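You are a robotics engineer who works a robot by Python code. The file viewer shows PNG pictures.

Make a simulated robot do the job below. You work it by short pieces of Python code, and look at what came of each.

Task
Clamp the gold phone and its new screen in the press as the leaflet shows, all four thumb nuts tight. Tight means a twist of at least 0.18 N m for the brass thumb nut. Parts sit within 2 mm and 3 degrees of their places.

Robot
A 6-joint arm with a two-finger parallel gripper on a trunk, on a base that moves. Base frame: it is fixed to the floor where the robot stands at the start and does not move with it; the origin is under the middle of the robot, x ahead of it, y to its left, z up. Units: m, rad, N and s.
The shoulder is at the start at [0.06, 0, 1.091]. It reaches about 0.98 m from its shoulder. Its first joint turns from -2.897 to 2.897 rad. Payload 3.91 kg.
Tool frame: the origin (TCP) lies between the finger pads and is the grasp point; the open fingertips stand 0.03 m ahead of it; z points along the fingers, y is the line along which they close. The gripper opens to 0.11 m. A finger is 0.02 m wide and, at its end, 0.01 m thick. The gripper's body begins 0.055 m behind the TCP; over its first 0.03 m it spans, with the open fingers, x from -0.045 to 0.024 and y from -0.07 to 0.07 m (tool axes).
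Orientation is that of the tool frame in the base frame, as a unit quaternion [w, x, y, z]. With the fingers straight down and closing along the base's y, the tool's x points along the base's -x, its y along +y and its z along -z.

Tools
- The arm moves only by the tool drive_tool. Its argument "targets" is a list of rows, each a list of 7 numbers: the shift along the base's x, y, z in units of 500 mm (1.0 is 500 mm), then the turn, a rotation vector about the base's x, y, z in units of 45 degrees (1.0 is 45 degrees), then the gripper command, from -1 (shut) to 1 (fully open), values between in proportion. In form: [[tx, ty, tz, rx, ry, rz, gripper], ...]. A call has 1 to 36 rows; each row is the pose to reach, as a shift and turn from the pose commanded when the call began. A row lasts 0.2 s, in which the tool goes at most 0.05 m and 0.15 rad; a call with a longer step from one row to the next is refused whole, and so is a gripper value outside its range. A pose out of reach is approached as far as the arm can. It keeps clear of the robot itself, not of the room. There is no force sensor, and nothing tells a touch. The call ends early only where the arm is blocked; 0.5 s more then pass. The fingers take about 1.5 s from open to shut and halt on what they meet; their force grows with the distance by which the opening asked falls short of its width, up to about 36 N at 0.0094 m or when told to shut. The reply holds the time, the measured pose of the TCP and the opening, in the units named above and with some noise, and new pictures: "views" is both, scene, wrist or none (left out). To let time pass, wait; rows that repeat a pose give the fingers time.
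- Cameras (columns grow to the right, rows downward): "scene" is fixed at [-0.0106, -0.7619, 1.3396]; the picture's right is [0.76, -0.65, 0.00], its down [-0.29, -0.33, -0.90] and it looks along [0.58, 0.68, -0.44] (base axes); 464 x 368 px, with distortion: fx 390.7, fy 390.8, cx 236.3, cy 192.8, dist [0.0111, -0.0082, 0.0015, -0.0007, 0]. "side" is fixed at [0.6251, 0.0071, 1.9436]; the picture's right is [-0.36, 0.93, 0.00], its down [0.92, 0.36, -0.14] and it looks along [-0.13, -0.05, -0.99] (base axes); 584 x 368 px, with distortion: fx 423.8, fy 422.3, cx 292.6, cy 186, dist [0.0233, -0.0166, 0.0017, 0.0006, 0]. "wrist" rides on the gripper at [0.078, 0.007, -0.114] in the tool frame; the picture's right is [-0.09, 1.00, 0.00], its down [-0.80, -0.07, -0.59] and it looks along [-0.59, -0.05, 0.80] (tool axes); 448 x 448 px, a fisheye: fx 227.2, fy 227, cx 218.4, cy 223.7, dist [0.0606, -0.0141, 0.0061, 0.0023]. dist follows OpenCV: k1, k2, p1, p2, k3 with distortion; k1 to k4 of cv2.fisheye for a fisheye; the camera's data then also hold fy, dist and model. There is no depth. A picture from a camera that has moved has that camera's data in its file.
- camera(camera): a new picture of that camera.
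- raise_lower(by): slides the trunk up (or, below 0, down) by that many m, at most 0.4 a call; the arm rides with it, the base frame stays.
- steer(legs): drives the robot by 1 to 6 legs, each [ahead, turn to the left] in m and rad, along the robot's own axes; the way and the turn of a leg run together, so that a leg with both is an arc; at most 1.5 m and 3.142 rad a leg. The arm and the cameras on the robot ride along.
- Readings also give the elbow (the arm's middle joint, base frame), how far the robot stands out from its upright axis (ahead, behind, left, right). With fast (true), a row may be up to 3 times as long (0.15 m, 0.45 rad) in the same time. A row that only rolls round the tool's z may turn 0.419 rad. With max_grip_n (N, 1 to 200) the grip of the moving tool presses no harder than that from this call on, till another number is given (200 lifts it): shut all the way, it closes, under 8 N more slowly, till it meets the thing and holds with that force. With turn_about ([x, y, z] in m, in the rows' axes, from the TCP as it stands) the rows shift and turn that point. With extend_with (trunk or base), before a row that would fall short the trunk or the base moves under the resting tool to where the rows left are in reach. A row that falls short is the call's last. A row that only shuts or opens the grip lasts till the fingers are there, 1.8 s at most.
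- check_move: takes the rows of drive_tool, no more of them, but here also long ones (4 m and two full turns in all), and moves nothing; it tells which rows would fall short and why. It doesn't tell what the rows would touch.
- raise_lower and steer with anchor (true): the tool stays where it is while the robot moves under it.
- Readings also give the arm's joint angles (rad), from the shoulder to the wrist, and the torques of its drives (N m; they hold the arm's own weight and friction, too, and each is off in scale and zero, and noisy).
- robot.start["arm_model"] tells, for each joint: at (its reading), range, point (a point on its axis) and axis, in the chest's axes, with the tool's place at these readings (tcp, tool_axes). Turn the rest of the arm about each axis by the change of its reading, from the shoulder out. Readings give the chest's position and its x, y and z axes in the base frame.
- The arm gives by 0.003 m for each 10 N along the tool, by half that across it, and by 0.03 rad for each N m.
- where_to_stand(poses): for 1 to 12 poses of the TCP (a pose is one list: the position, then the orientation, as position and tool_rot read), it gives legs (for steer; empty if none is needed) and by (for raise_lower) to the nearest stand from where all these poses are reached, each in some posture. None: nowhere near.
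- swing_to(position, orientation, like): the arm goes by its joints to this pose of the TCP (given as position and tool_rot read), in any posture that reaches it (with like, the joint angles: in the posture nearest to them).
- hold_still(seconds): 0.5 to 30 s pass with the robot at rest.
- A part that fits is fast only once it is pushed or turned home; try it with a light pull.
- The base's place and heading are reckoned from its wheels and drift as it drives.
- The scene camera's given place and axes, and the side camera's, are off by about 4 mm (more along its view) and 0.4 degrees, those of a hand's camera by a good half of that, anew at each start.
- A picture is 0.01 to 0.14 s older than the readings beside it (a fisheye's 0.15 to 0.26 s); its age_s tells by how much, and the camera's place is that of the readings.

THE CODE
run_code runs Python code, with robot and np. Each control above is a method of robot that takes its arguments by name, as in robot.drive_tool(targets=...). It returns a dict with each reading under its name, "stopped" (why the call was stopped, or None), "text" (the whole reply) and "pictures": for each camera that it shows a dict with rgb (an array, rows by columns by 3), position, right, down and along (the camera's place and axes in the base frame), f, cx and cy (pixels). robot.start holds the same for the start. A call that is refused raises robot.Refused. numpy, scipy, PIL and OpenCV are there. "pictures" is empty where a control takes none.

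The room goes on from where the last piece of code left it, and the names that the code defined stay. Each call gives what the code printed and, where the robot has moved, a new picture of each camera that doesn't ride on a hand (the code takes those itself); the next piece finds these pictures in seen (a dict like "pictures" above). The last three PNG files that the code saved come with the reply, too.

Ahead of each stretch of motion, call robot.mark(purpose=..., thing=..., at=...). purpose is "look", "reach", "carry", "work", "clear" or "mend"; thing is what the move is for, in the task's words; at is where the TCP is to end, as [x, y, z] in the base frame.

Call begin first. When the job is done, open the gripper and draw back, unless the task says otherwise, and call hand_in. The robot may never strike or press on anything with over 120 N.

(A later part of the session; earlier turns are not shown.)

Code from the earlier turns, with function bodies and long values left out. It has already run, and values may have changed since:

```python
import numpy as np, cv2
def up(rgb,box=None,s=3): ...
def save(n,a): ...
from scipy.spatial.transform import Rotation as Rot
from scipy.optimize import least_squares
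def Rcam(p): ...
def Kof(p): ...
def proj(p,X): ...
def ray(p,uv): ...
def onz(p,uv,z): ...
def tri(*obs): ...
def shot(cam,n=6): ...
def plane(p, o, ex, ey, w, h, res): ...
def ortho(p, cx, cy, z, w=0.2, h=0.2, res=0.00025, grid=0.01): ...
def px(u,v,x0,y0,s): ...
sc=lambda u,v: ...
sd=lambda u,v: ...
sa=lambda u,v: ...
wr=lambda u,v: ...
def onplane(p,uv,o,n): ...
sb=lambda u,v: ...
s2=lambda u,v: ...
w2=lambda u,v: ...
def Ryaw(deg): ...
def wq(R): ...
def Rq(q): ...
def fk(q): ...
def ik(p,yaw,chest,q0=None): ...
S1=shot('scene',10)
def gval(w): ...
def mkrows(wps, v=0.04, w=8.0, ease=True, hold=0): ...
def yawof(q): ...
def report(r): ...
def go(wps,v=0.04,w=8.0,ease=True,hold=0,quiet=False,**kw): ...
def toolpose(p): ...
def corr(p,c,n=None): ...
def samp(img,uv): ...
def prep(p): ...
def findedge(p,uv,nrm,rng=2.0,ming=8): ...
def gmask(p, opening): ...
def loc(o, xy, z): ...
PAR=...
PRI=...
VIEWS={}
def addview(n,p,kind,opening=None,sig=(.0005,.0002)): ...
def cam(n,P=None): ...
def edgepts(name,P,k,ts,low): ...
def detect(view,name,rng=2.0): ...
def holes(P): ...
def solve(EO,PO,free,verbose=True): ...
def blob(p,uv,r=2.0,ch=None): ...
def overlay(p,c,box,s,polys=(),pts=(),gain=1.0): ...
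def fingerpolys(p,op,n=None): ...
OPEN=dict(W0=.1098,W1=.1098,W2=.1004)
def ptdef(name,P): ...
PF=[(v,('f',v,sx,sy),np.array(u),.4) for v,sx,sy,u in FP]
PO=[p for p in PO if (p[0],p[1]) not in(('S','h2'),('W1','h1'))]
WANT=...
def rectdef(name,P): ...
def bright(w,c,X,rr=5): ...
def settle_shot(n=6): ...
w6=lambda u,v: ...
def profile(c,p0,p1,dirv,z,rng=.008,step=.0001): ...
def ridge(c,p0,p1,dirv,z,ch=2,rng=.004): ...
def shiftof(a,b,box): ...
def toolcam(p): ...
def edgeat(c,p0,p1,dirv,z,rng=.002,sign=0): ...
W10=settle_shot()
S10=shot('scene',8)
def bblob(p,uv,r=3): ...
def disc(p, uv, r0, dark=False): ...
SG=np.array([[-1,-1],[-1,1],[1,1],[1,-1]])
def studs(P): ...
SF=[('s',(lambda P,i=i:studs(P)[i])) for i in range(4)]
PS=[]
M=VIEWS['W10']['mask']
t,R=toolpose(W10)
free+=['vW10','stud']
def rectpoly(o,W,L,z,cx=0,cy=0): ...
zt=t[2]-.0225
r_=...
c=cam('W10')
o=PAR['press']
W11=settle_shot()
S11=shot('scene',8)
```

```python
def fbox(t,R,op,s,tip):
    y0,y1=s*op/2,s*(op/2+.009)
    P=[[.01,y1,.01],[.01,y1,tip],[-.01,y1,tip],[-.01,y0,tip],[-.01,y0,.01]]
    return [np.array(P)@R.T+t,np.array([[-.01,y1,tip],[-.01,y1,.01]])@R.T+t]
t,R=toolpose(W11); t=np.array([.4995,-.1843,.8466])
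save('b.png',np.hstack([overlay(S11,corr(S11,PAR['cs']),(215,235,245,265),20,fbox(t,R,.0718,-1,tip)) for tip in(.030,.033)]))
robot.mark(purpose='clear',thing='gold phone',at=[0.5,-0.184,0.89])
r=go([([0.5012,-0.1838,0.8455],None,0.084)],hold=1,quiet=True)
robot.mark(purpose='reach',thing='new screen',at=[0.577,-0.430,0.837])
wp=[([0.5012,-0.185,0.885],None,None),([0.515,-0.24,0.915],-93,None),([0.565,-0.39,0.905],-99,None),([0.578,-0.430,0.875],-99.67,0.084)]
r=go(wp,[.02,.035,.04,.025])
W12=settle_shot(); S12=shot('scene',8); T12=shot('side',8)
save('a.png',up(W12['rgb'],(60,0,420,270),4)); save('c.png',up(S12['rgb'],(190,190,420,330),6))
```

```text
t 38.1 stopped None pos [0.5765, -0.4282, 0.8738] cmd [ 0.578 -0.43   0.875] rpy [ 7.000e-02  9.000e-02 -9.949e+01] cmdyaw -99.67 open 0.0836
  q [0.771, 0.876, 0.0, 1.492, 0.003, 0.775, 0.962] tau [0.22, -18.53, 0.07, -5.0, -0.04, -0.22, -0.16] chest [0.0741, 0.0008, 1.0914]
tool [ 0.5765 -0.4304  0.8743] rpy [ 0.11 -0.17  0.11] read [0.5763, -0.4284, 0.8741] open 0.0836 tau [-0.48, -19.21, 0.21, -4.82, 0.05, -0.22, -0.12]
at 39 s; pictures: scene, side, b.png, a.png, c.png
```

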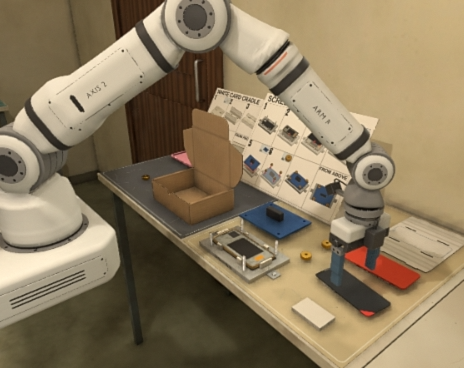

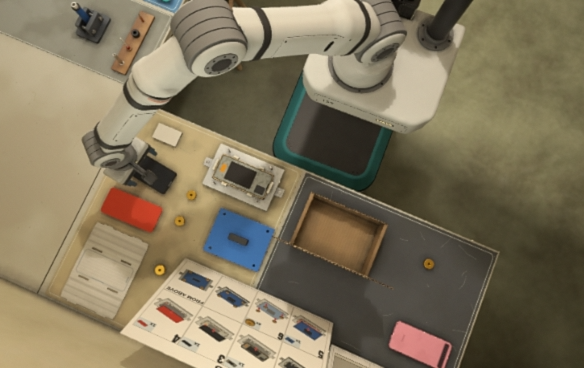

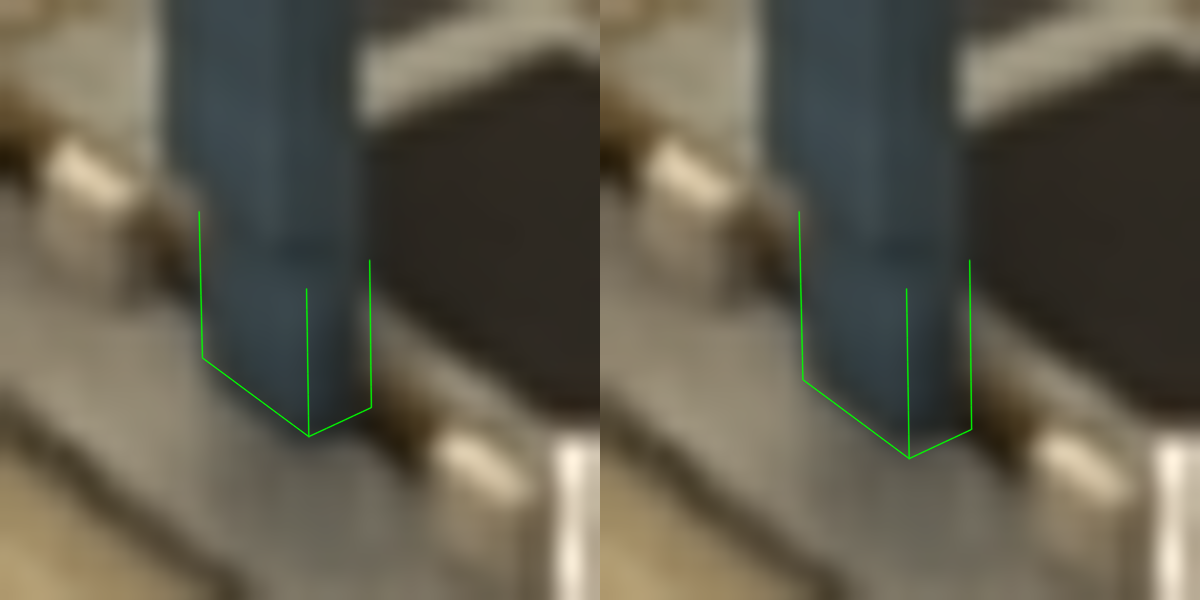

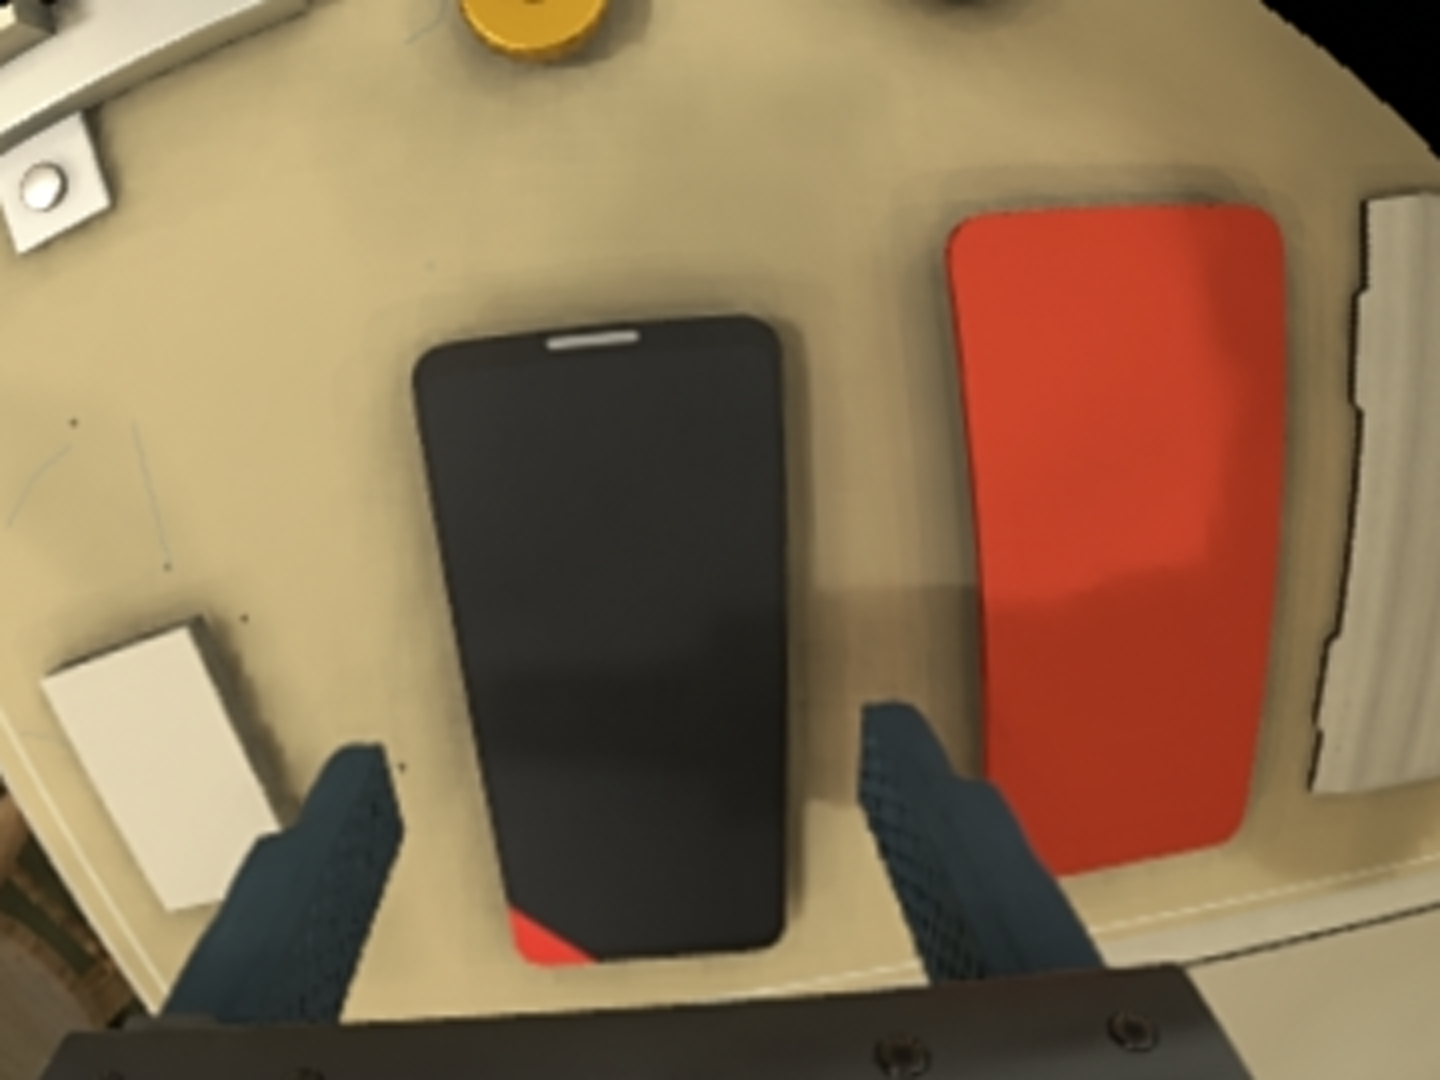

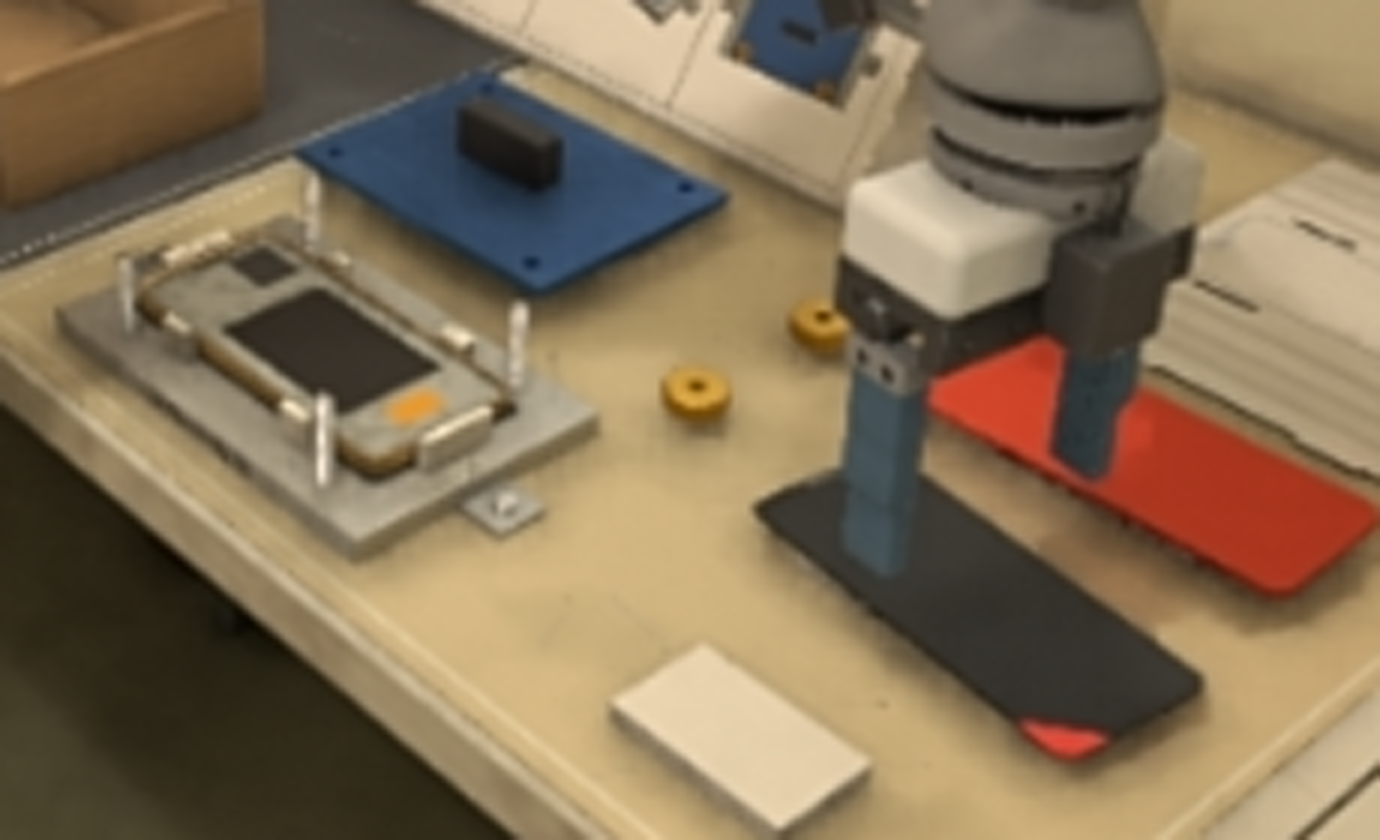

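```python
addview('W12',W12,'cw',.0836); OPEN['W12']=.0836
addview('W11',W11,'cw',.0718); OPEN['W11']=.0718
M=VIEWS['W11']['mask']; t,R=toolpose(W11)
cv2.fillConvexPoly(M,cv2.convexHull(proj(cam('W11'),np.array([[x,y,.022] for x in np.linspace(-.08,.08,9) for y in np.linspace(-.04,.04,5)])@R.T+t).astype(np.int32)),1)
for v in('W5','W6','W10','W11','W12'): PRI['v'+v]=(np.zeros(6),np.r_[[.001]*3,[.0005]*3])
for i,u in [(1,w6(195,502)),(2,w6(977,425))]:
    uv,rr=disc(W11,u,3.7); PS.append(('W11',SF[i],uv,.25))
for n,u in dict(h0=(1189,754),h1=(1265,67)).items(): PO.append(('W11',n,blob(W11,w6(*u),6,2),.3))
free+=['vW11','vW12']; WANT['W11']='press'; WANT['W12']='screen pad block'
THK=dict(screen=.002,pad=.002)
_rd1=rectdef
def rectdef(name,P):
    r=list(_rd1(name,P))
    if name in THK: r[4]=THK[name]
    return r
for rng in(3,1.5,1.4):
    EO=sum([detect(v,n,rng) for v,ns in WANT.items() for n in ns.split()],[])
    r_=solve(EO,PO+PF+PS,free,rng==1.4)
for e,d in zip(EO,r_):
    if e[1] in('screen','pad','block'): print(e[:3],e[4],len(d),np.median(d).round(2),d.std().round(2))
c=cam('S'); o=PAR['screen']; p_=PAR['pad']
save('a.png',overlay(S1,c,(305,238,425,325),11,[rectpoly(o,o[4],o[5],o[3]),rectpoly(p_,p_[4],p_[5],p_[3])],gain=1.6))
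save('b.png',ortho(cam('W12'),.63,-.43,.811,.2,.22,.0002,.01))
```

```text
cw [ 2.1 -4.4 -0.2  1.  -0.3  3. ] +- [1.3 1.1 1.  0.2 0.4 0.8]
cs [-1.5  0.9 -4.1 -0.2  4.7  4.4] +- [1.9 1.6 1.5 1.6 1.9 1.4]
ct [ 3.3 -3.9  1.4 -3.8 -0.3  4.7] +- [2.6 2.  0.8 2.4 2.9 1.5]
plate [ 659.5 -131.7  -11.   814.2  120.   155.1   96.3  123.6] +- [0.3 0.5 1.4 0.9 0.5 0.5 0.2 0.2]
n1 [ 595.6 -295.4  812.8] +- [0.7 0.6 1.2]
n2 [ 670.9 -297.   812.4] +- [0.5 0.6 1. ]
n3 [ 806.6 -293.9  812.5] +- [0.8 0.7 1.2]
vW0 [ 0.1 -0.1  0.2 -0.6 -0.   0.1] +- [0.9 0.9 0.9 0.7 0.6 0.7]
vW1 [-0.5  0.2  0.1 -2.9  0.   0.2] +- [0.8 0.9 0.7 0.7 0.3 0.3]
vW2 [-0.4 -0.1  1.8 -1.2  0.5 -0.2] +- [0.9 0.9 1.  0.4 0.4 0.4]
press [ 499.6 -184.5  -34.5  811.3  121.2  188.1] +- [0.3 0.4 1.2 0.9 0.3 0.3]
mat [  2.2  72.4 152. ] +- [0.3 0.2 0.3]
block [ 466.2 -423.2  -35.2  808.5   43.5   69.5] +- [0.4 0.4 5.2 0.9 0.4 0.3]
screen [ 576.7 -430.6 -170.1  809.6   68.   147.5] +- [0.4 0.5 2.2 0.9 0.2 0.3]
pad [ 689.2 -427.5  -26.6  812.3   70.9  150.7] +- [0.5 0.5 2.6 0.9 0.2 0.3]
fing [29.8  9.   0.4] +- [0.5 0.1 0.2]
vW3 [-0.  -0.  -0.3  1.2  0.5 -0.7] +- [1.  1.  0.9 0.4 0.4 1.7]
n4 [538.4 354.5 812.1] +- [0.8 0.6 2.1]
vW4 [ 0.1  0.   0.2  0.  -0.1  2.2] +- [1.  1.  0.9 0.3 0.3 1.6]
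batt [646.1 294.    4.3 806.7  51.7  75.7] +- [0.4 0.5 2.9 1.9 0.2 0.3]
dot [681.9 400.2 800.7] +- [0.5 0.5 2.6]
vW5 [ 0.1 -0.1  0.  -0.1 -0.1 -0. ] +- [1.  1.  1.  0.4 0.3 0.5]
vW6 [-0.1  0.4 -0.1  0.1  0.4 -0.2] +- [0.9 0.8 0.7 0.3 0.3 0.3]
vW10 [ 0.1 -0.1 -0.5  0.1  0.   0. ] +- [0.9 0.9 0.7 0.3 0.3 0.3]
stud [ 96.6 123.3  35.7] +- [0.4 0.3 0.5]
vW11 [ 0.1 -0.   0.  -0.  -0.6 -0.4] +- [0.9 0.9 0.8 0.3 0.3 0.3]
vW12 [ 0.1 -0.1  0.2  0.1  0.3  0.2] +- [0.9 0.9 0.9 0.4 0.3 0.3]
('S', 'block', 0) False 16 -0.04 0.07
('S', 'block', 2) False 9 -0.1 0.07
('S', 'screen', 0) False 31 0.01 0.08
('S', 'screen', 1) True 31 0.04 0.32
('S', 'screen', 2) False 11 -0.06 0.11
('S', 'screen', 3) True 11 0.24 0.45
('S', 'pad', 0) False 32 -0.1 0.09
('S', 'pad', 1) True 32 0.28 0.13
('S', 'pad', 2) False 12 0.22 0.08
('S', 'pad', 3) True 12 -0.05 0.12
('T', 'block', 0) False 16 0.0 0.09
('T', 'block', 1) False 16 -0.08 0.09
('T', 'block', 3) False 9 0.01 0.06
('T', 'screen', 0) False 31 0.02 0.07
('T', 'screen', 1) False 30 0.02 0.08
('T', 'screen', 2) True 11 0.09 0.29
('T', 'screen', 3) False 11 -0.04 0.09
('T', 'pad', 0) False 32 0.06 0.09
('T', 'pad', 1) True 32 -0.18 0.15
('T', 'pad', 2) True 12 0.22 0.25
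('T', 'pad', 3) False 12 0.06 0.11
('W0', 'block', 0) False 16 0.01 0.25
('W0', 'block', 2) False 9 0.14 0.23
('W0', 'block', 3) False 9 0.01 0.12
('W0', 'screen', 0) False 31 -0.1 0.17
('W0', 'screen', 1) True 30 0.1 0.41
('W0', 'screen', 2) False 9 -0.08 0.27
('W0', 'screen', 3) False 11 -0.06 0.14
('W1', 'block', 0) False 16 0.12 0.23
('W1', 'block', 2) False 9 0.05 0.27
('W1', 'block', 3) False 9 -0.0 0.09
('W1', 'screen', 0) False 31 -0.16 0.21
('W1', 'screen', 1) True 30 0.23 0.17
('W1', 'screen', 2) False 9 -0.26 0.18
('W1', 'screen', 3) False 5 0.09 0.18
('W1', 'pad', 1) True 30 -0.63 0.51
('W1', 'pad', 2) True 12 -0.1 0.15
('W1', 'pad', 3) False 12 0.06 0.12
('W12', 'screen', 0) False 31 0.04 0.18
('W12', 'screen', 1) False 31 -0.14 0.17
('W12', 'screen', 2) True 11 0.07 0.06
('W12', 'screen', 3) False 2 -0.05 0.06
('W12', 'pad', 0) False 32 -0.0 0.08
('W12', 'pad', 1) True 25 0.03 0.19
('W12', 'pad', 2) False 12 -0.05 0.2
('W12', 'pad', 3) False 6 -0.02 0.1
('W12', 'block', 1) False 16 0.04 0.07
at 39 s; pictures: a.png, b.png
```

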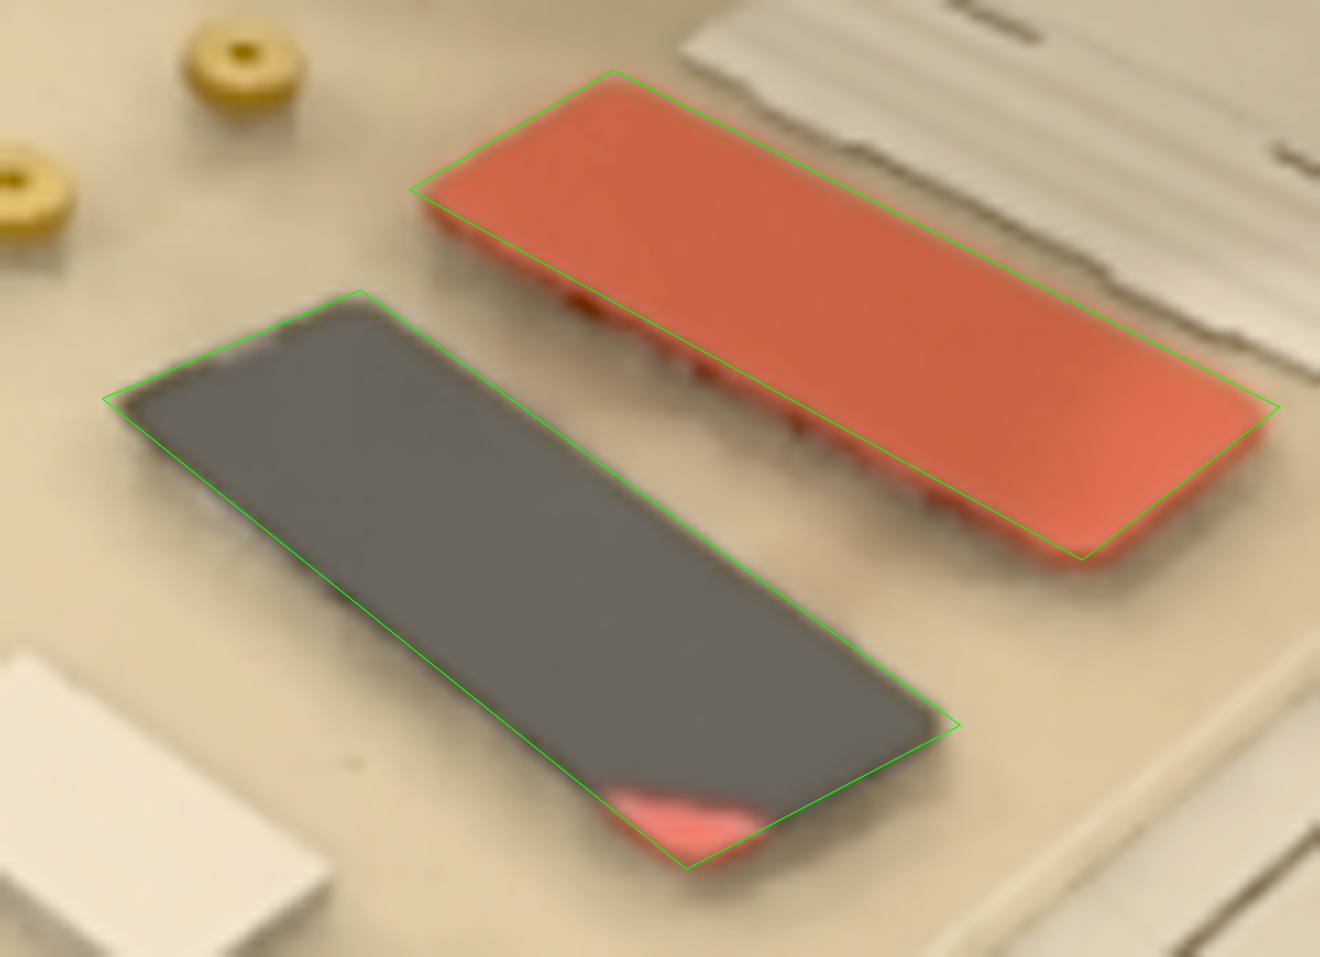

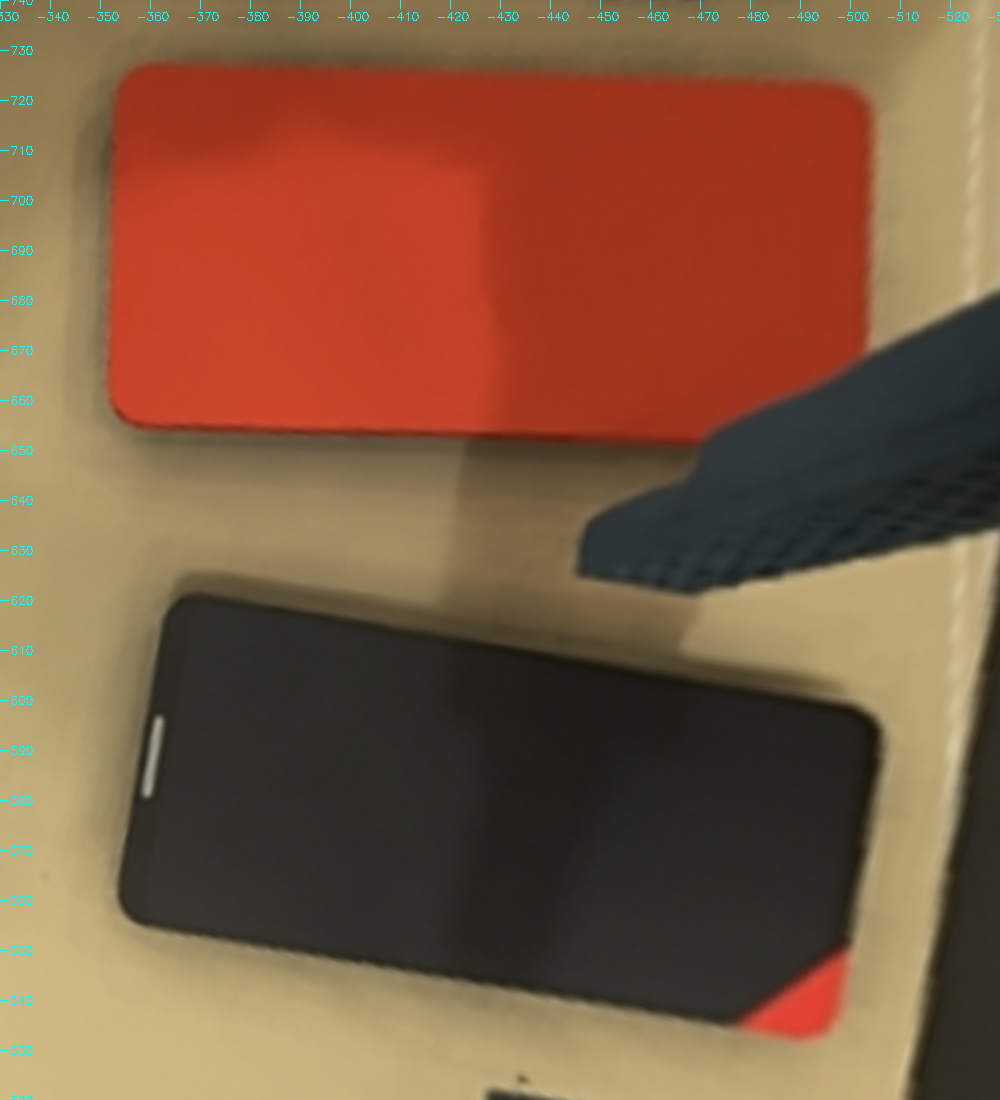

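```python
robot.mark(purpose='reach',thing='new screen',at=[0.5767,-0.4306,0.8373])
r=go([([0.5781,-0.4305,0.8375],-99.8,0.076)],v=.01)
r=go([(None,None,0.0)],max_grip_n=18)
W13=shot('wrist',4); S13=shot('scene',6); print(toolpose(W13)[0])
tc=toolcam(W13)
def widths(tc,z,hw,ys,sign=1):
    a=[hw+edgeat(tc,[hw,y],[hw,y+.015],[1,0],z,.003,sign) for y in ys]
    b=[-hw-edgeat(tc,[-hw,y],[-hw,y+.015],[-1,0],z,.003,sign) for y in ys]
    return np.round(np.subtract(a,b)*1000,2),np.round(np.add(a,b)*500,2)
for z in(-.026,-.028,-.030): print(z,*widths(tc,z,.034,(.045,.025,-.045)),.074+edgeat(tc,[-.02,.074],[.02,.074],[0,1],z,.002,1))
save('a.png',up(W13['rgb'],(110,50,340,270),5)); save('b.png',up(S13['rgb'],(305,238,425,325),9))
```

```text
t 40.1 stopped None pos [0.5768, -0.4315, 0.8379] cmd [ 0.5781 -0.4305  0.8375] rpy [ 7.000e-02  9.000e-02 -9.998e+01] cmdyaw -99.8 open 0.0765
  q [0.773, 0.941, 0.0, 1.482, 0.003, 0.719, 0.969] tau [-0.31, -19.48, 0.05, -4.44, 0.02, -0.18, -0.14] chest [0.074, 0.0009, 1.0914]
t 41.0 stopped None pos [0.577, -0.4315, 0.8376] cmd [ 0.5781 -0.4305  0.8375] rpy [ 7.000e-02  9.000e-02 -9.998e+01] cmdyaw -99.8 open 0.0675
  q [0.773, 0.941, 0.0, 1.48, 0.003, 0.719, 0.97] tau [-0.41, -19.44, 0.11, -4.4, 0.06, -0.29, -0.13] chest [0.074, 0.0008, 1.0914]
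[ 0.57554413 -0.43119625  0.83908573]
-0.026 [67.58 67.51 67.54] [-0.49 -0.37  0.06] 0.07420577136345888
-0.028 [68.55 68.49 68.52] [-0.61 -0.49 -0.05] 0.07417839296054422
-0.03 [69.53 69.46 69.52] [-0.73 -0.62 -0.16] 0.07414268100112383
at 41 s; pictures: scene, side, a.png, b.png
```

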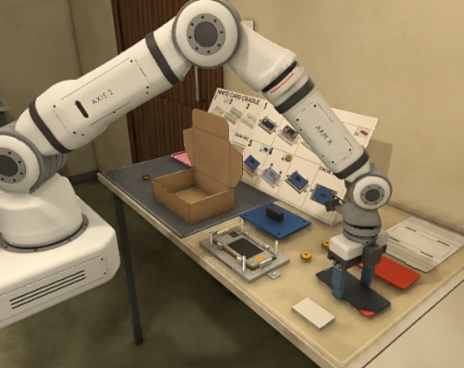

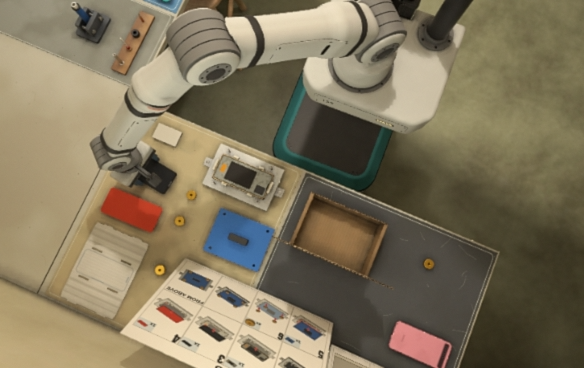

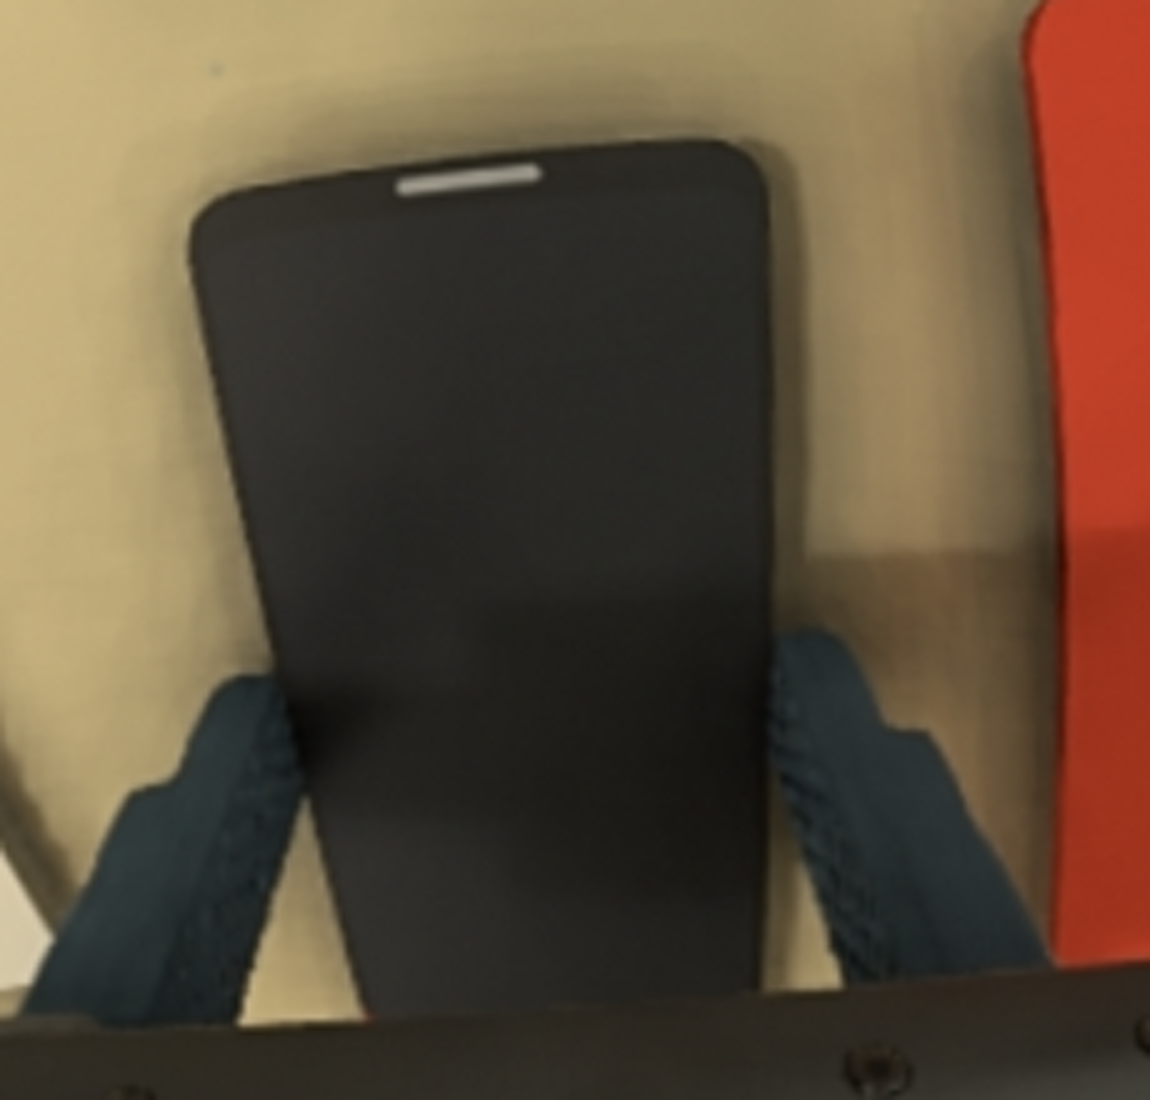

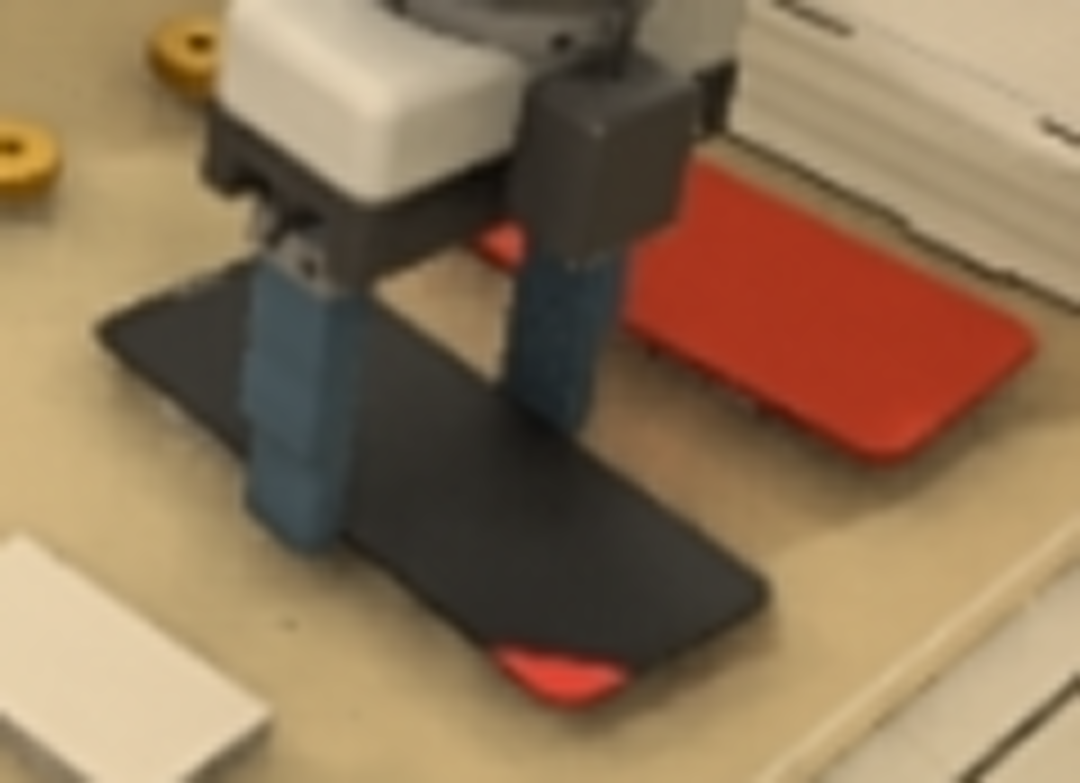

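```python
robot.mark(purpose='carry',thing='new screen',at=[0.4996,-0.1845,0.857])
r=go([([0.5781,-0.4305,0.852],None,None)],v=.005)
W14=shot('wrist',3)
print(shiftof(W13,W14,(180,76,228,95)))
tc=toolcam(W14)
for z in(-.027,): print(z,*widths(tc,z,.034,(.045,.025,-.045)),.074+edgeat(tc,[-.02,.074],[.02,.074],[0,1],z,.002,1))
save('a.png',np.hstack([up(w['rgb'],(110,50,340,270),3) for w in (W13,W14)]))
```

```text
t 42.2 stopped None pos [0.5762, -0.4306, 0.8519] cmd [ 0.5781 -0.4305  0.852 ] rpy [ 7.000e-02  9.000e-02 -9.998e+01] cmdyaw -99.8 open 0.0675
  q [0.773, 0.915, 0.0, 1.487, 0.003, 0.74, 0.97] tau [-0.39, -19.18, 0.01, -4.75, 0.08, -0.15, -0.14] chest [0.074, 0.0009, 1.0914]
(array([0.03, 0.03], dtype=float32), 0.997)
-0.027 [68.05 67.98 67.97] [-0.55 -0.43 -0.02] 0.07419090091517543
at 42 s; pictures: scene, side, a.png
```

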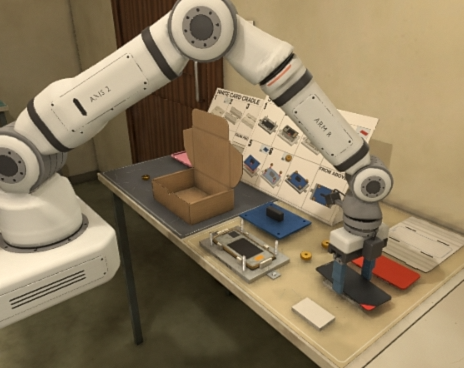

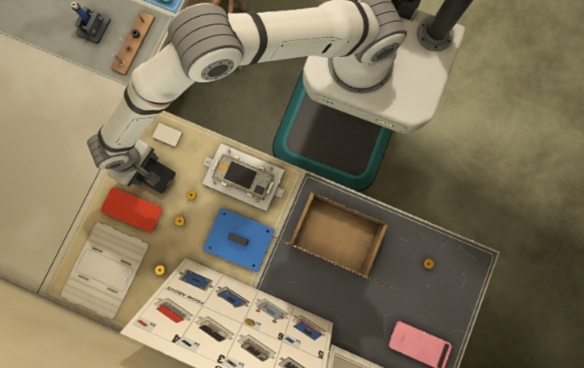

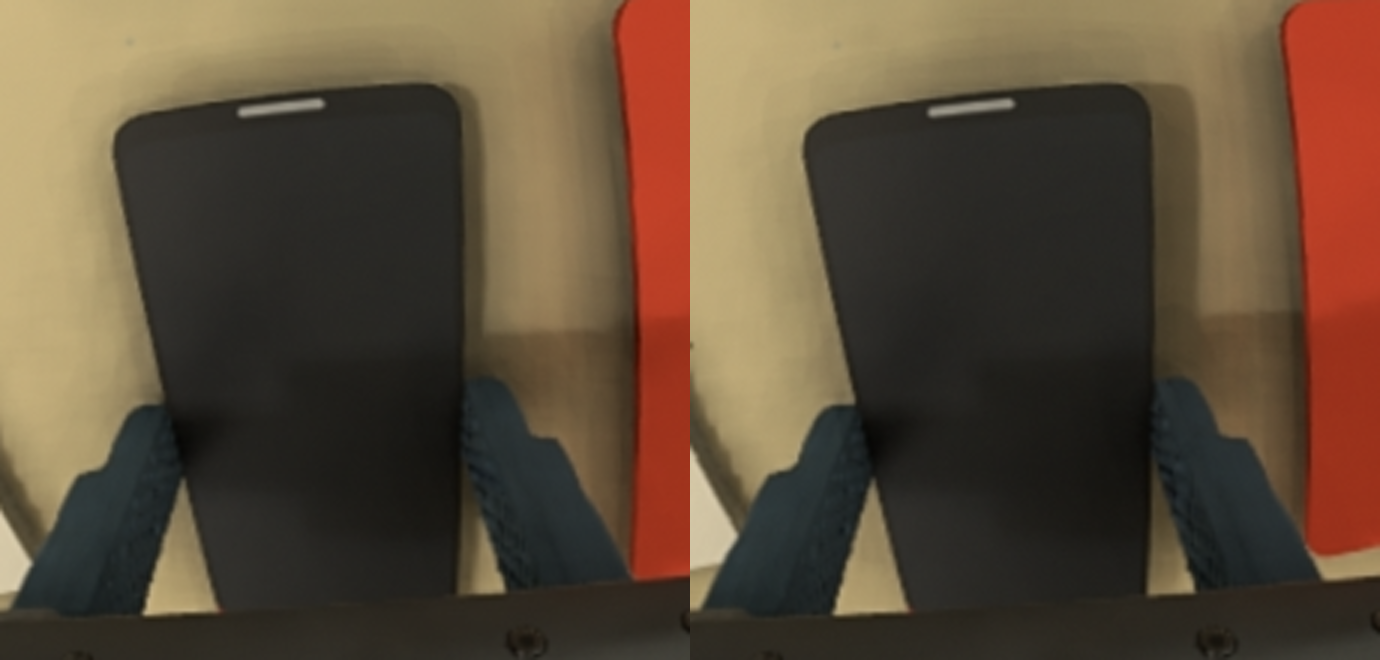

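```python
def presscam(c):
    # a camera expressed in the press's frame (origin at its middle, z as in the base frame)
    o=PAR['press']; M=Rot.from_euler('z',-o[2]).as_matrix(); q=dict(c)
    q.update(position=M@(c['position']-[o[0],o[1],0]),right=M@c['right'],down=M@c['down'],along=M@c['along']); return q
pc=presscam(cam('W11'))
print('phone in nest',widths(pc,.8238,.036,(.05,.02,-.03),-1))
s,I=profile(pc,[.019,.0755],[.026,.0755],[0,1],.8245,.005); print(np.c_[s*1000+75.5,I][::4].round(1))
wp=[([0.570,-0.41,0.885],-99,None),([0.52,-0.29,0.905],-94,None),([0.502,-0.195,0.893],-92.3,None),([0.5015,-0.1843,0.876],-92.3,None),([0.5015,-0.1843,0.863],-92.3,None)]
r=go(wp,[.02,.032,.03,.015,.007])
W15=settle_shot(); S15=shot('scene',8)
print(shiftof(W13,W15,(195,80,222,92)))
save('a.png',up(W15['rgb'],(60,0,420,270),4)); save('b.png',up(S15['rgb'],(190,190,310,290),9))
```

```text
phone in nest (array([69.38, 69.23, 71.11]), array([ 1.49,  1.35, -0.1 ]))
[[ 70.5 150.4 147.5 125.4]
 [ 70.9 150.  147.1 125.2]
 [ 71.3 147.6 145.  123.8]
 [ 71.7 137.7 135.2 115.5]
 [ 72.1 116.6 114.   96.1]
 [ 72.5  88.7  85.9  69.7]
 [ 72.9  72.6  69.6  54.3]
 [ 73.3  83.7  80.4  64.1]
 [ 73.7 114.7 109.7  89.6]
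 [ 74.1 138.1 128.5 101.5]
 [ 74.5 133.8 117.2  79.7]
 [ 74.9 143.5 119.5  70.5]
 [ 75.3 176.7 148.3  92.9]
 [ 75.7 170.5 143.9  91.6]
 [ 76.1 129.9 109.9  68.9]
 [ 76.5 116.1 103.9  76.1]
 [ 76.9 131.9 125.9 107.1]
 [ 77.3 134.6 132.  117.1]
 [ 77.7 132.4 130.9 116.9]
 [ 78.1 134.6 133.1 119. ]
 [ 78.5 139.  137.1 122.7]
 [ 78.9 142.1 139.9 125.1]
 [ 79.3 145.3 142.7 127.3]
 [ 79.7 148.7 145.9 129.7]
 [ 80.1 150.9 148.  131.4]]
t 45.3 stopped None pos [0.5002, -0.184, 0.8622] cmd [ 0.5015 -0.1843  0.863 ] rpy [-8.000e-02  8.000e-02 -9.227e+01] cmdyaw -92.3 open 0.0675
  q [0.468, 0.581, 0.0, 2.222, 0.005, 0.34, 1.138] tau [-0.54, -13.57, 0.12, -3.07, 0.0, -0.11, -0.12] chest [0.0742, 0.0008, 1.0914]
tool [ 0.4999 -0.184   0.8635] rpy [ 0.06 -0.1  -0.01] read [0.5001, -0.184, 0.8624] open 0.0675 tau [-0.46, -13.65, -0.03, -3.02, 0.04, -0.15, -0.11]
(array([-0.05, -0.04], dtype=float32), 0.959)
at 46 s; pictures: scene, side, a.png, b.png
```

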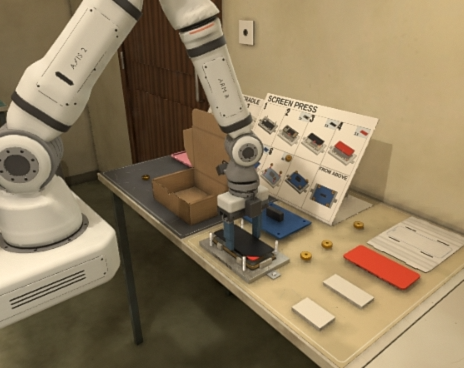

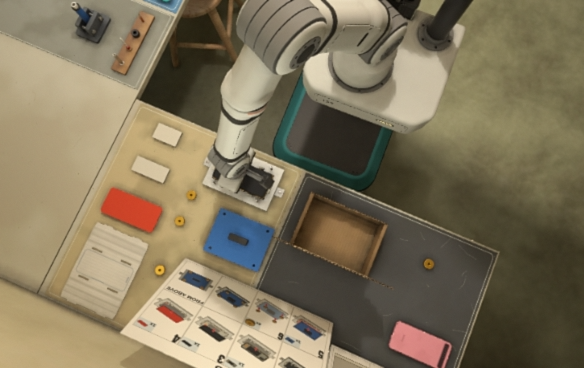

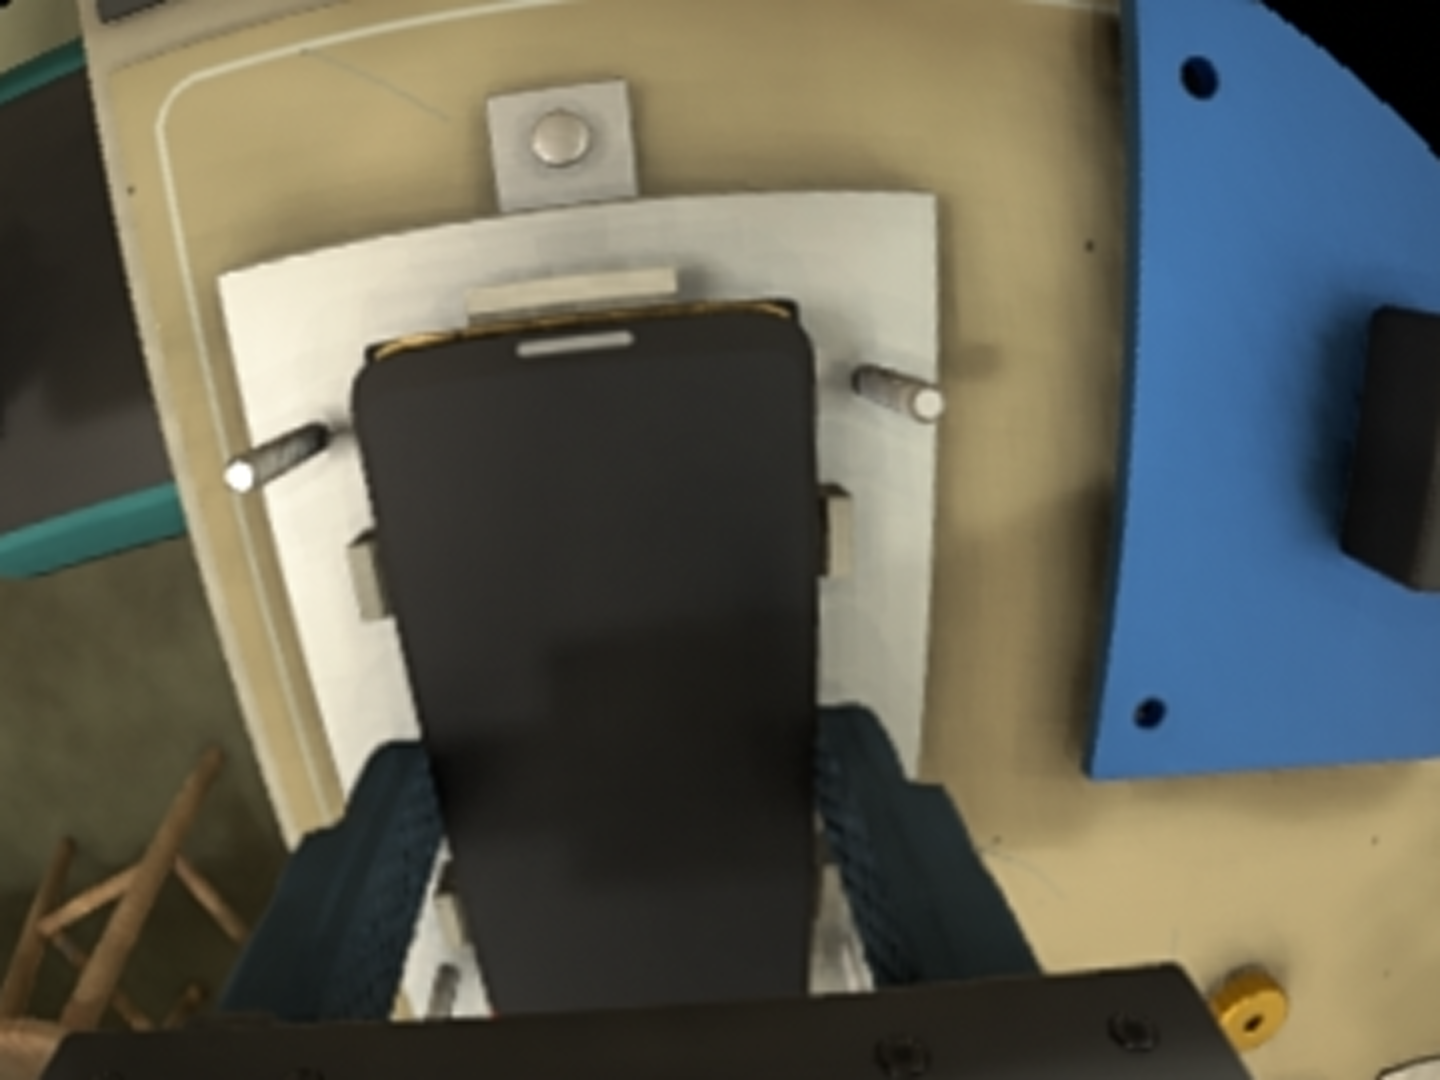

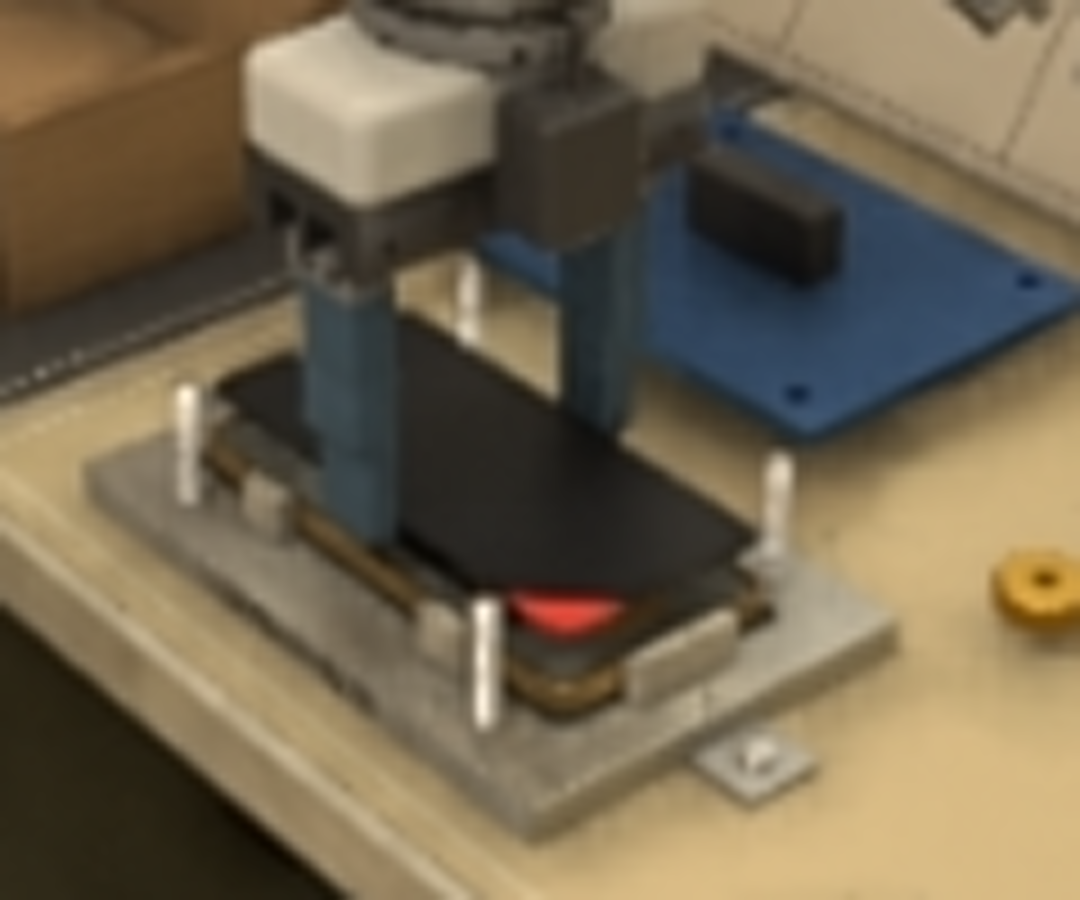

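```python
def truetool(v):
    c=cam(v); c0=corr(VIEWS[v]['p'],PAR['cw']); t,R=toolpose(VIEWS[v]['p'])
    D=Rcam(c).T@Rcam(c0); return c['position']+D@(t-c0['position']),D@R
def inpress(t,R):
    o=PAR['press']; M=Rot.from_euler('z',-o[2]).as_matrix()
    return (M@(t-[o[0],o[1],0])),(Rot.from_matrix(M@R)*Ryaw(-90).inv()).as_rotvec(degrees=True)
def locate(v,w,held=None,hs=(0,1),ss=(1,2)):
    addview(v,w,'cw',w['opening'],(.0015,.0008)); t,R=toolpose(w)
    if held:
        hx,hy,hz=held
        cv2.fillConvexPoly(VIEWS[v]['mask'],cv2.convexHull(proj(cam(v),np.array([[x,y,hz] for x in np.linspace(-hx,hx,9) for y in np.linspace(-hy,hy,5)])@R.T+t).astype(np.int32)),1)
    P=[]
    for it,rng in enumerate((3,1.5)):
        c=cam(v); E=detect(v,'press',rng)
        if it:
            for i in ss:
                X=studs(PAR)[i]; u=proj(c,X); uv,rr=disc(w,u,.0024*227/np.linalg.norm(X-c['position'])); P.append((v,SF[i],uv,.25))
            for i in hs: P.append((v,'h%d'%i,blob(w,proj(c,holes(PAR)[i]),5.5,2),.35))
        r_=solve(E,P,['v'+v],False)
    print(v,'corr',(PAR['v'+v]*1000).round(1),'res',[np.median(x).round(2) for x in r_[:len(E)]],[x.round(1) for x in r_[len(E):]])
    p,a=inpress(*truetool(v)); print('  tool in press',(p*1000).round(2),a.round(2)); return p,a
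p,a=locate('W15',W15,(.078,.038,.027))
print('W11',inpress(*truetool('W11')))
def rimc(pc,p0,p1,d,z):
    s,I=profile(pc,p0,p1,d,z,.003); y=I[:,0]-I[:,2]; w=np.clip(y-(y.max()+y.min())/2,0,None); return 1000*(w*s).sum()/w.sum()
pc=presscam(cam('W11'))
for y in(.05,.02,-.032):
    A=35+rimc(pc,[.035,y],[.035,y+.008],[1,0],.8238); B=-35+rimc(pc,[-.035,y],[-.035,y+.008],[1,0],.8238); print(y,round(A-B,2),round((A+B)/2,2))
print('left rim',75+rimc(pc,[-.02,.075],[.02,.075],[0,1],.8245))
pc=presscam(cam('W15')); print('left rim now',75+rimc(pc,[-.02,.075],[.02,.075],[0,1],.8228))
save('a.png',np.vstack([ortho(presscam(cam('W11')),0,.055,.8245,.06,.09,.0001,.005).transpose(1,0,2),ortho(pc,0,.055,.8228,.06,.09,.0001,.005).transpose(1,0,2)]))
c=cam('T'); addview('T12',T12,'ct')
PAR['batt3']=np.array([.4994,-.1915,-.0345,.8215,.0517,.0757]); PRI['batt3']=(PAR['batt3'].copy(),np.array([.01,.01,.1,1e-5,1e-3,1e-3]))
for rng in(2,1.5): solve(detect('T12','batt3',rng),[],['batt3'],rng==1.5)
```

```text
W15 corr [-0.3 -0.5  0.2  0.6 -0.1 -0.5] res [np.float64(0.02), np.float64(0.01), np.float64(0.04)] [array([0.2, 0.1]), array([0.1, 0. ]), array([-0.1, -0.1]), array([-0.1,  0.1])]
  tool in press [7.6000e-01 3.9000e-01 8.6302e+02] [ 0.08 -0.07 -0.34]
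W11 (array([3.95316258e-04, 7.31438338e-04, 8.46008404e-01]), array([-0.20011757,  0.03133557, -0.02563225]))
0.05 69.88 0.44
0.02 69.62 0.33
-0.032 69.49 0.04
left rim 75.49521158216928
left rim now 75.61075985813245
batt3 [ 499.5 -191.5  -37.7  821.5   51.3   75.5] +- [0.2 0.2 9.3 0.  0.4 0.4]
at 46 s; pictures: a.png
```

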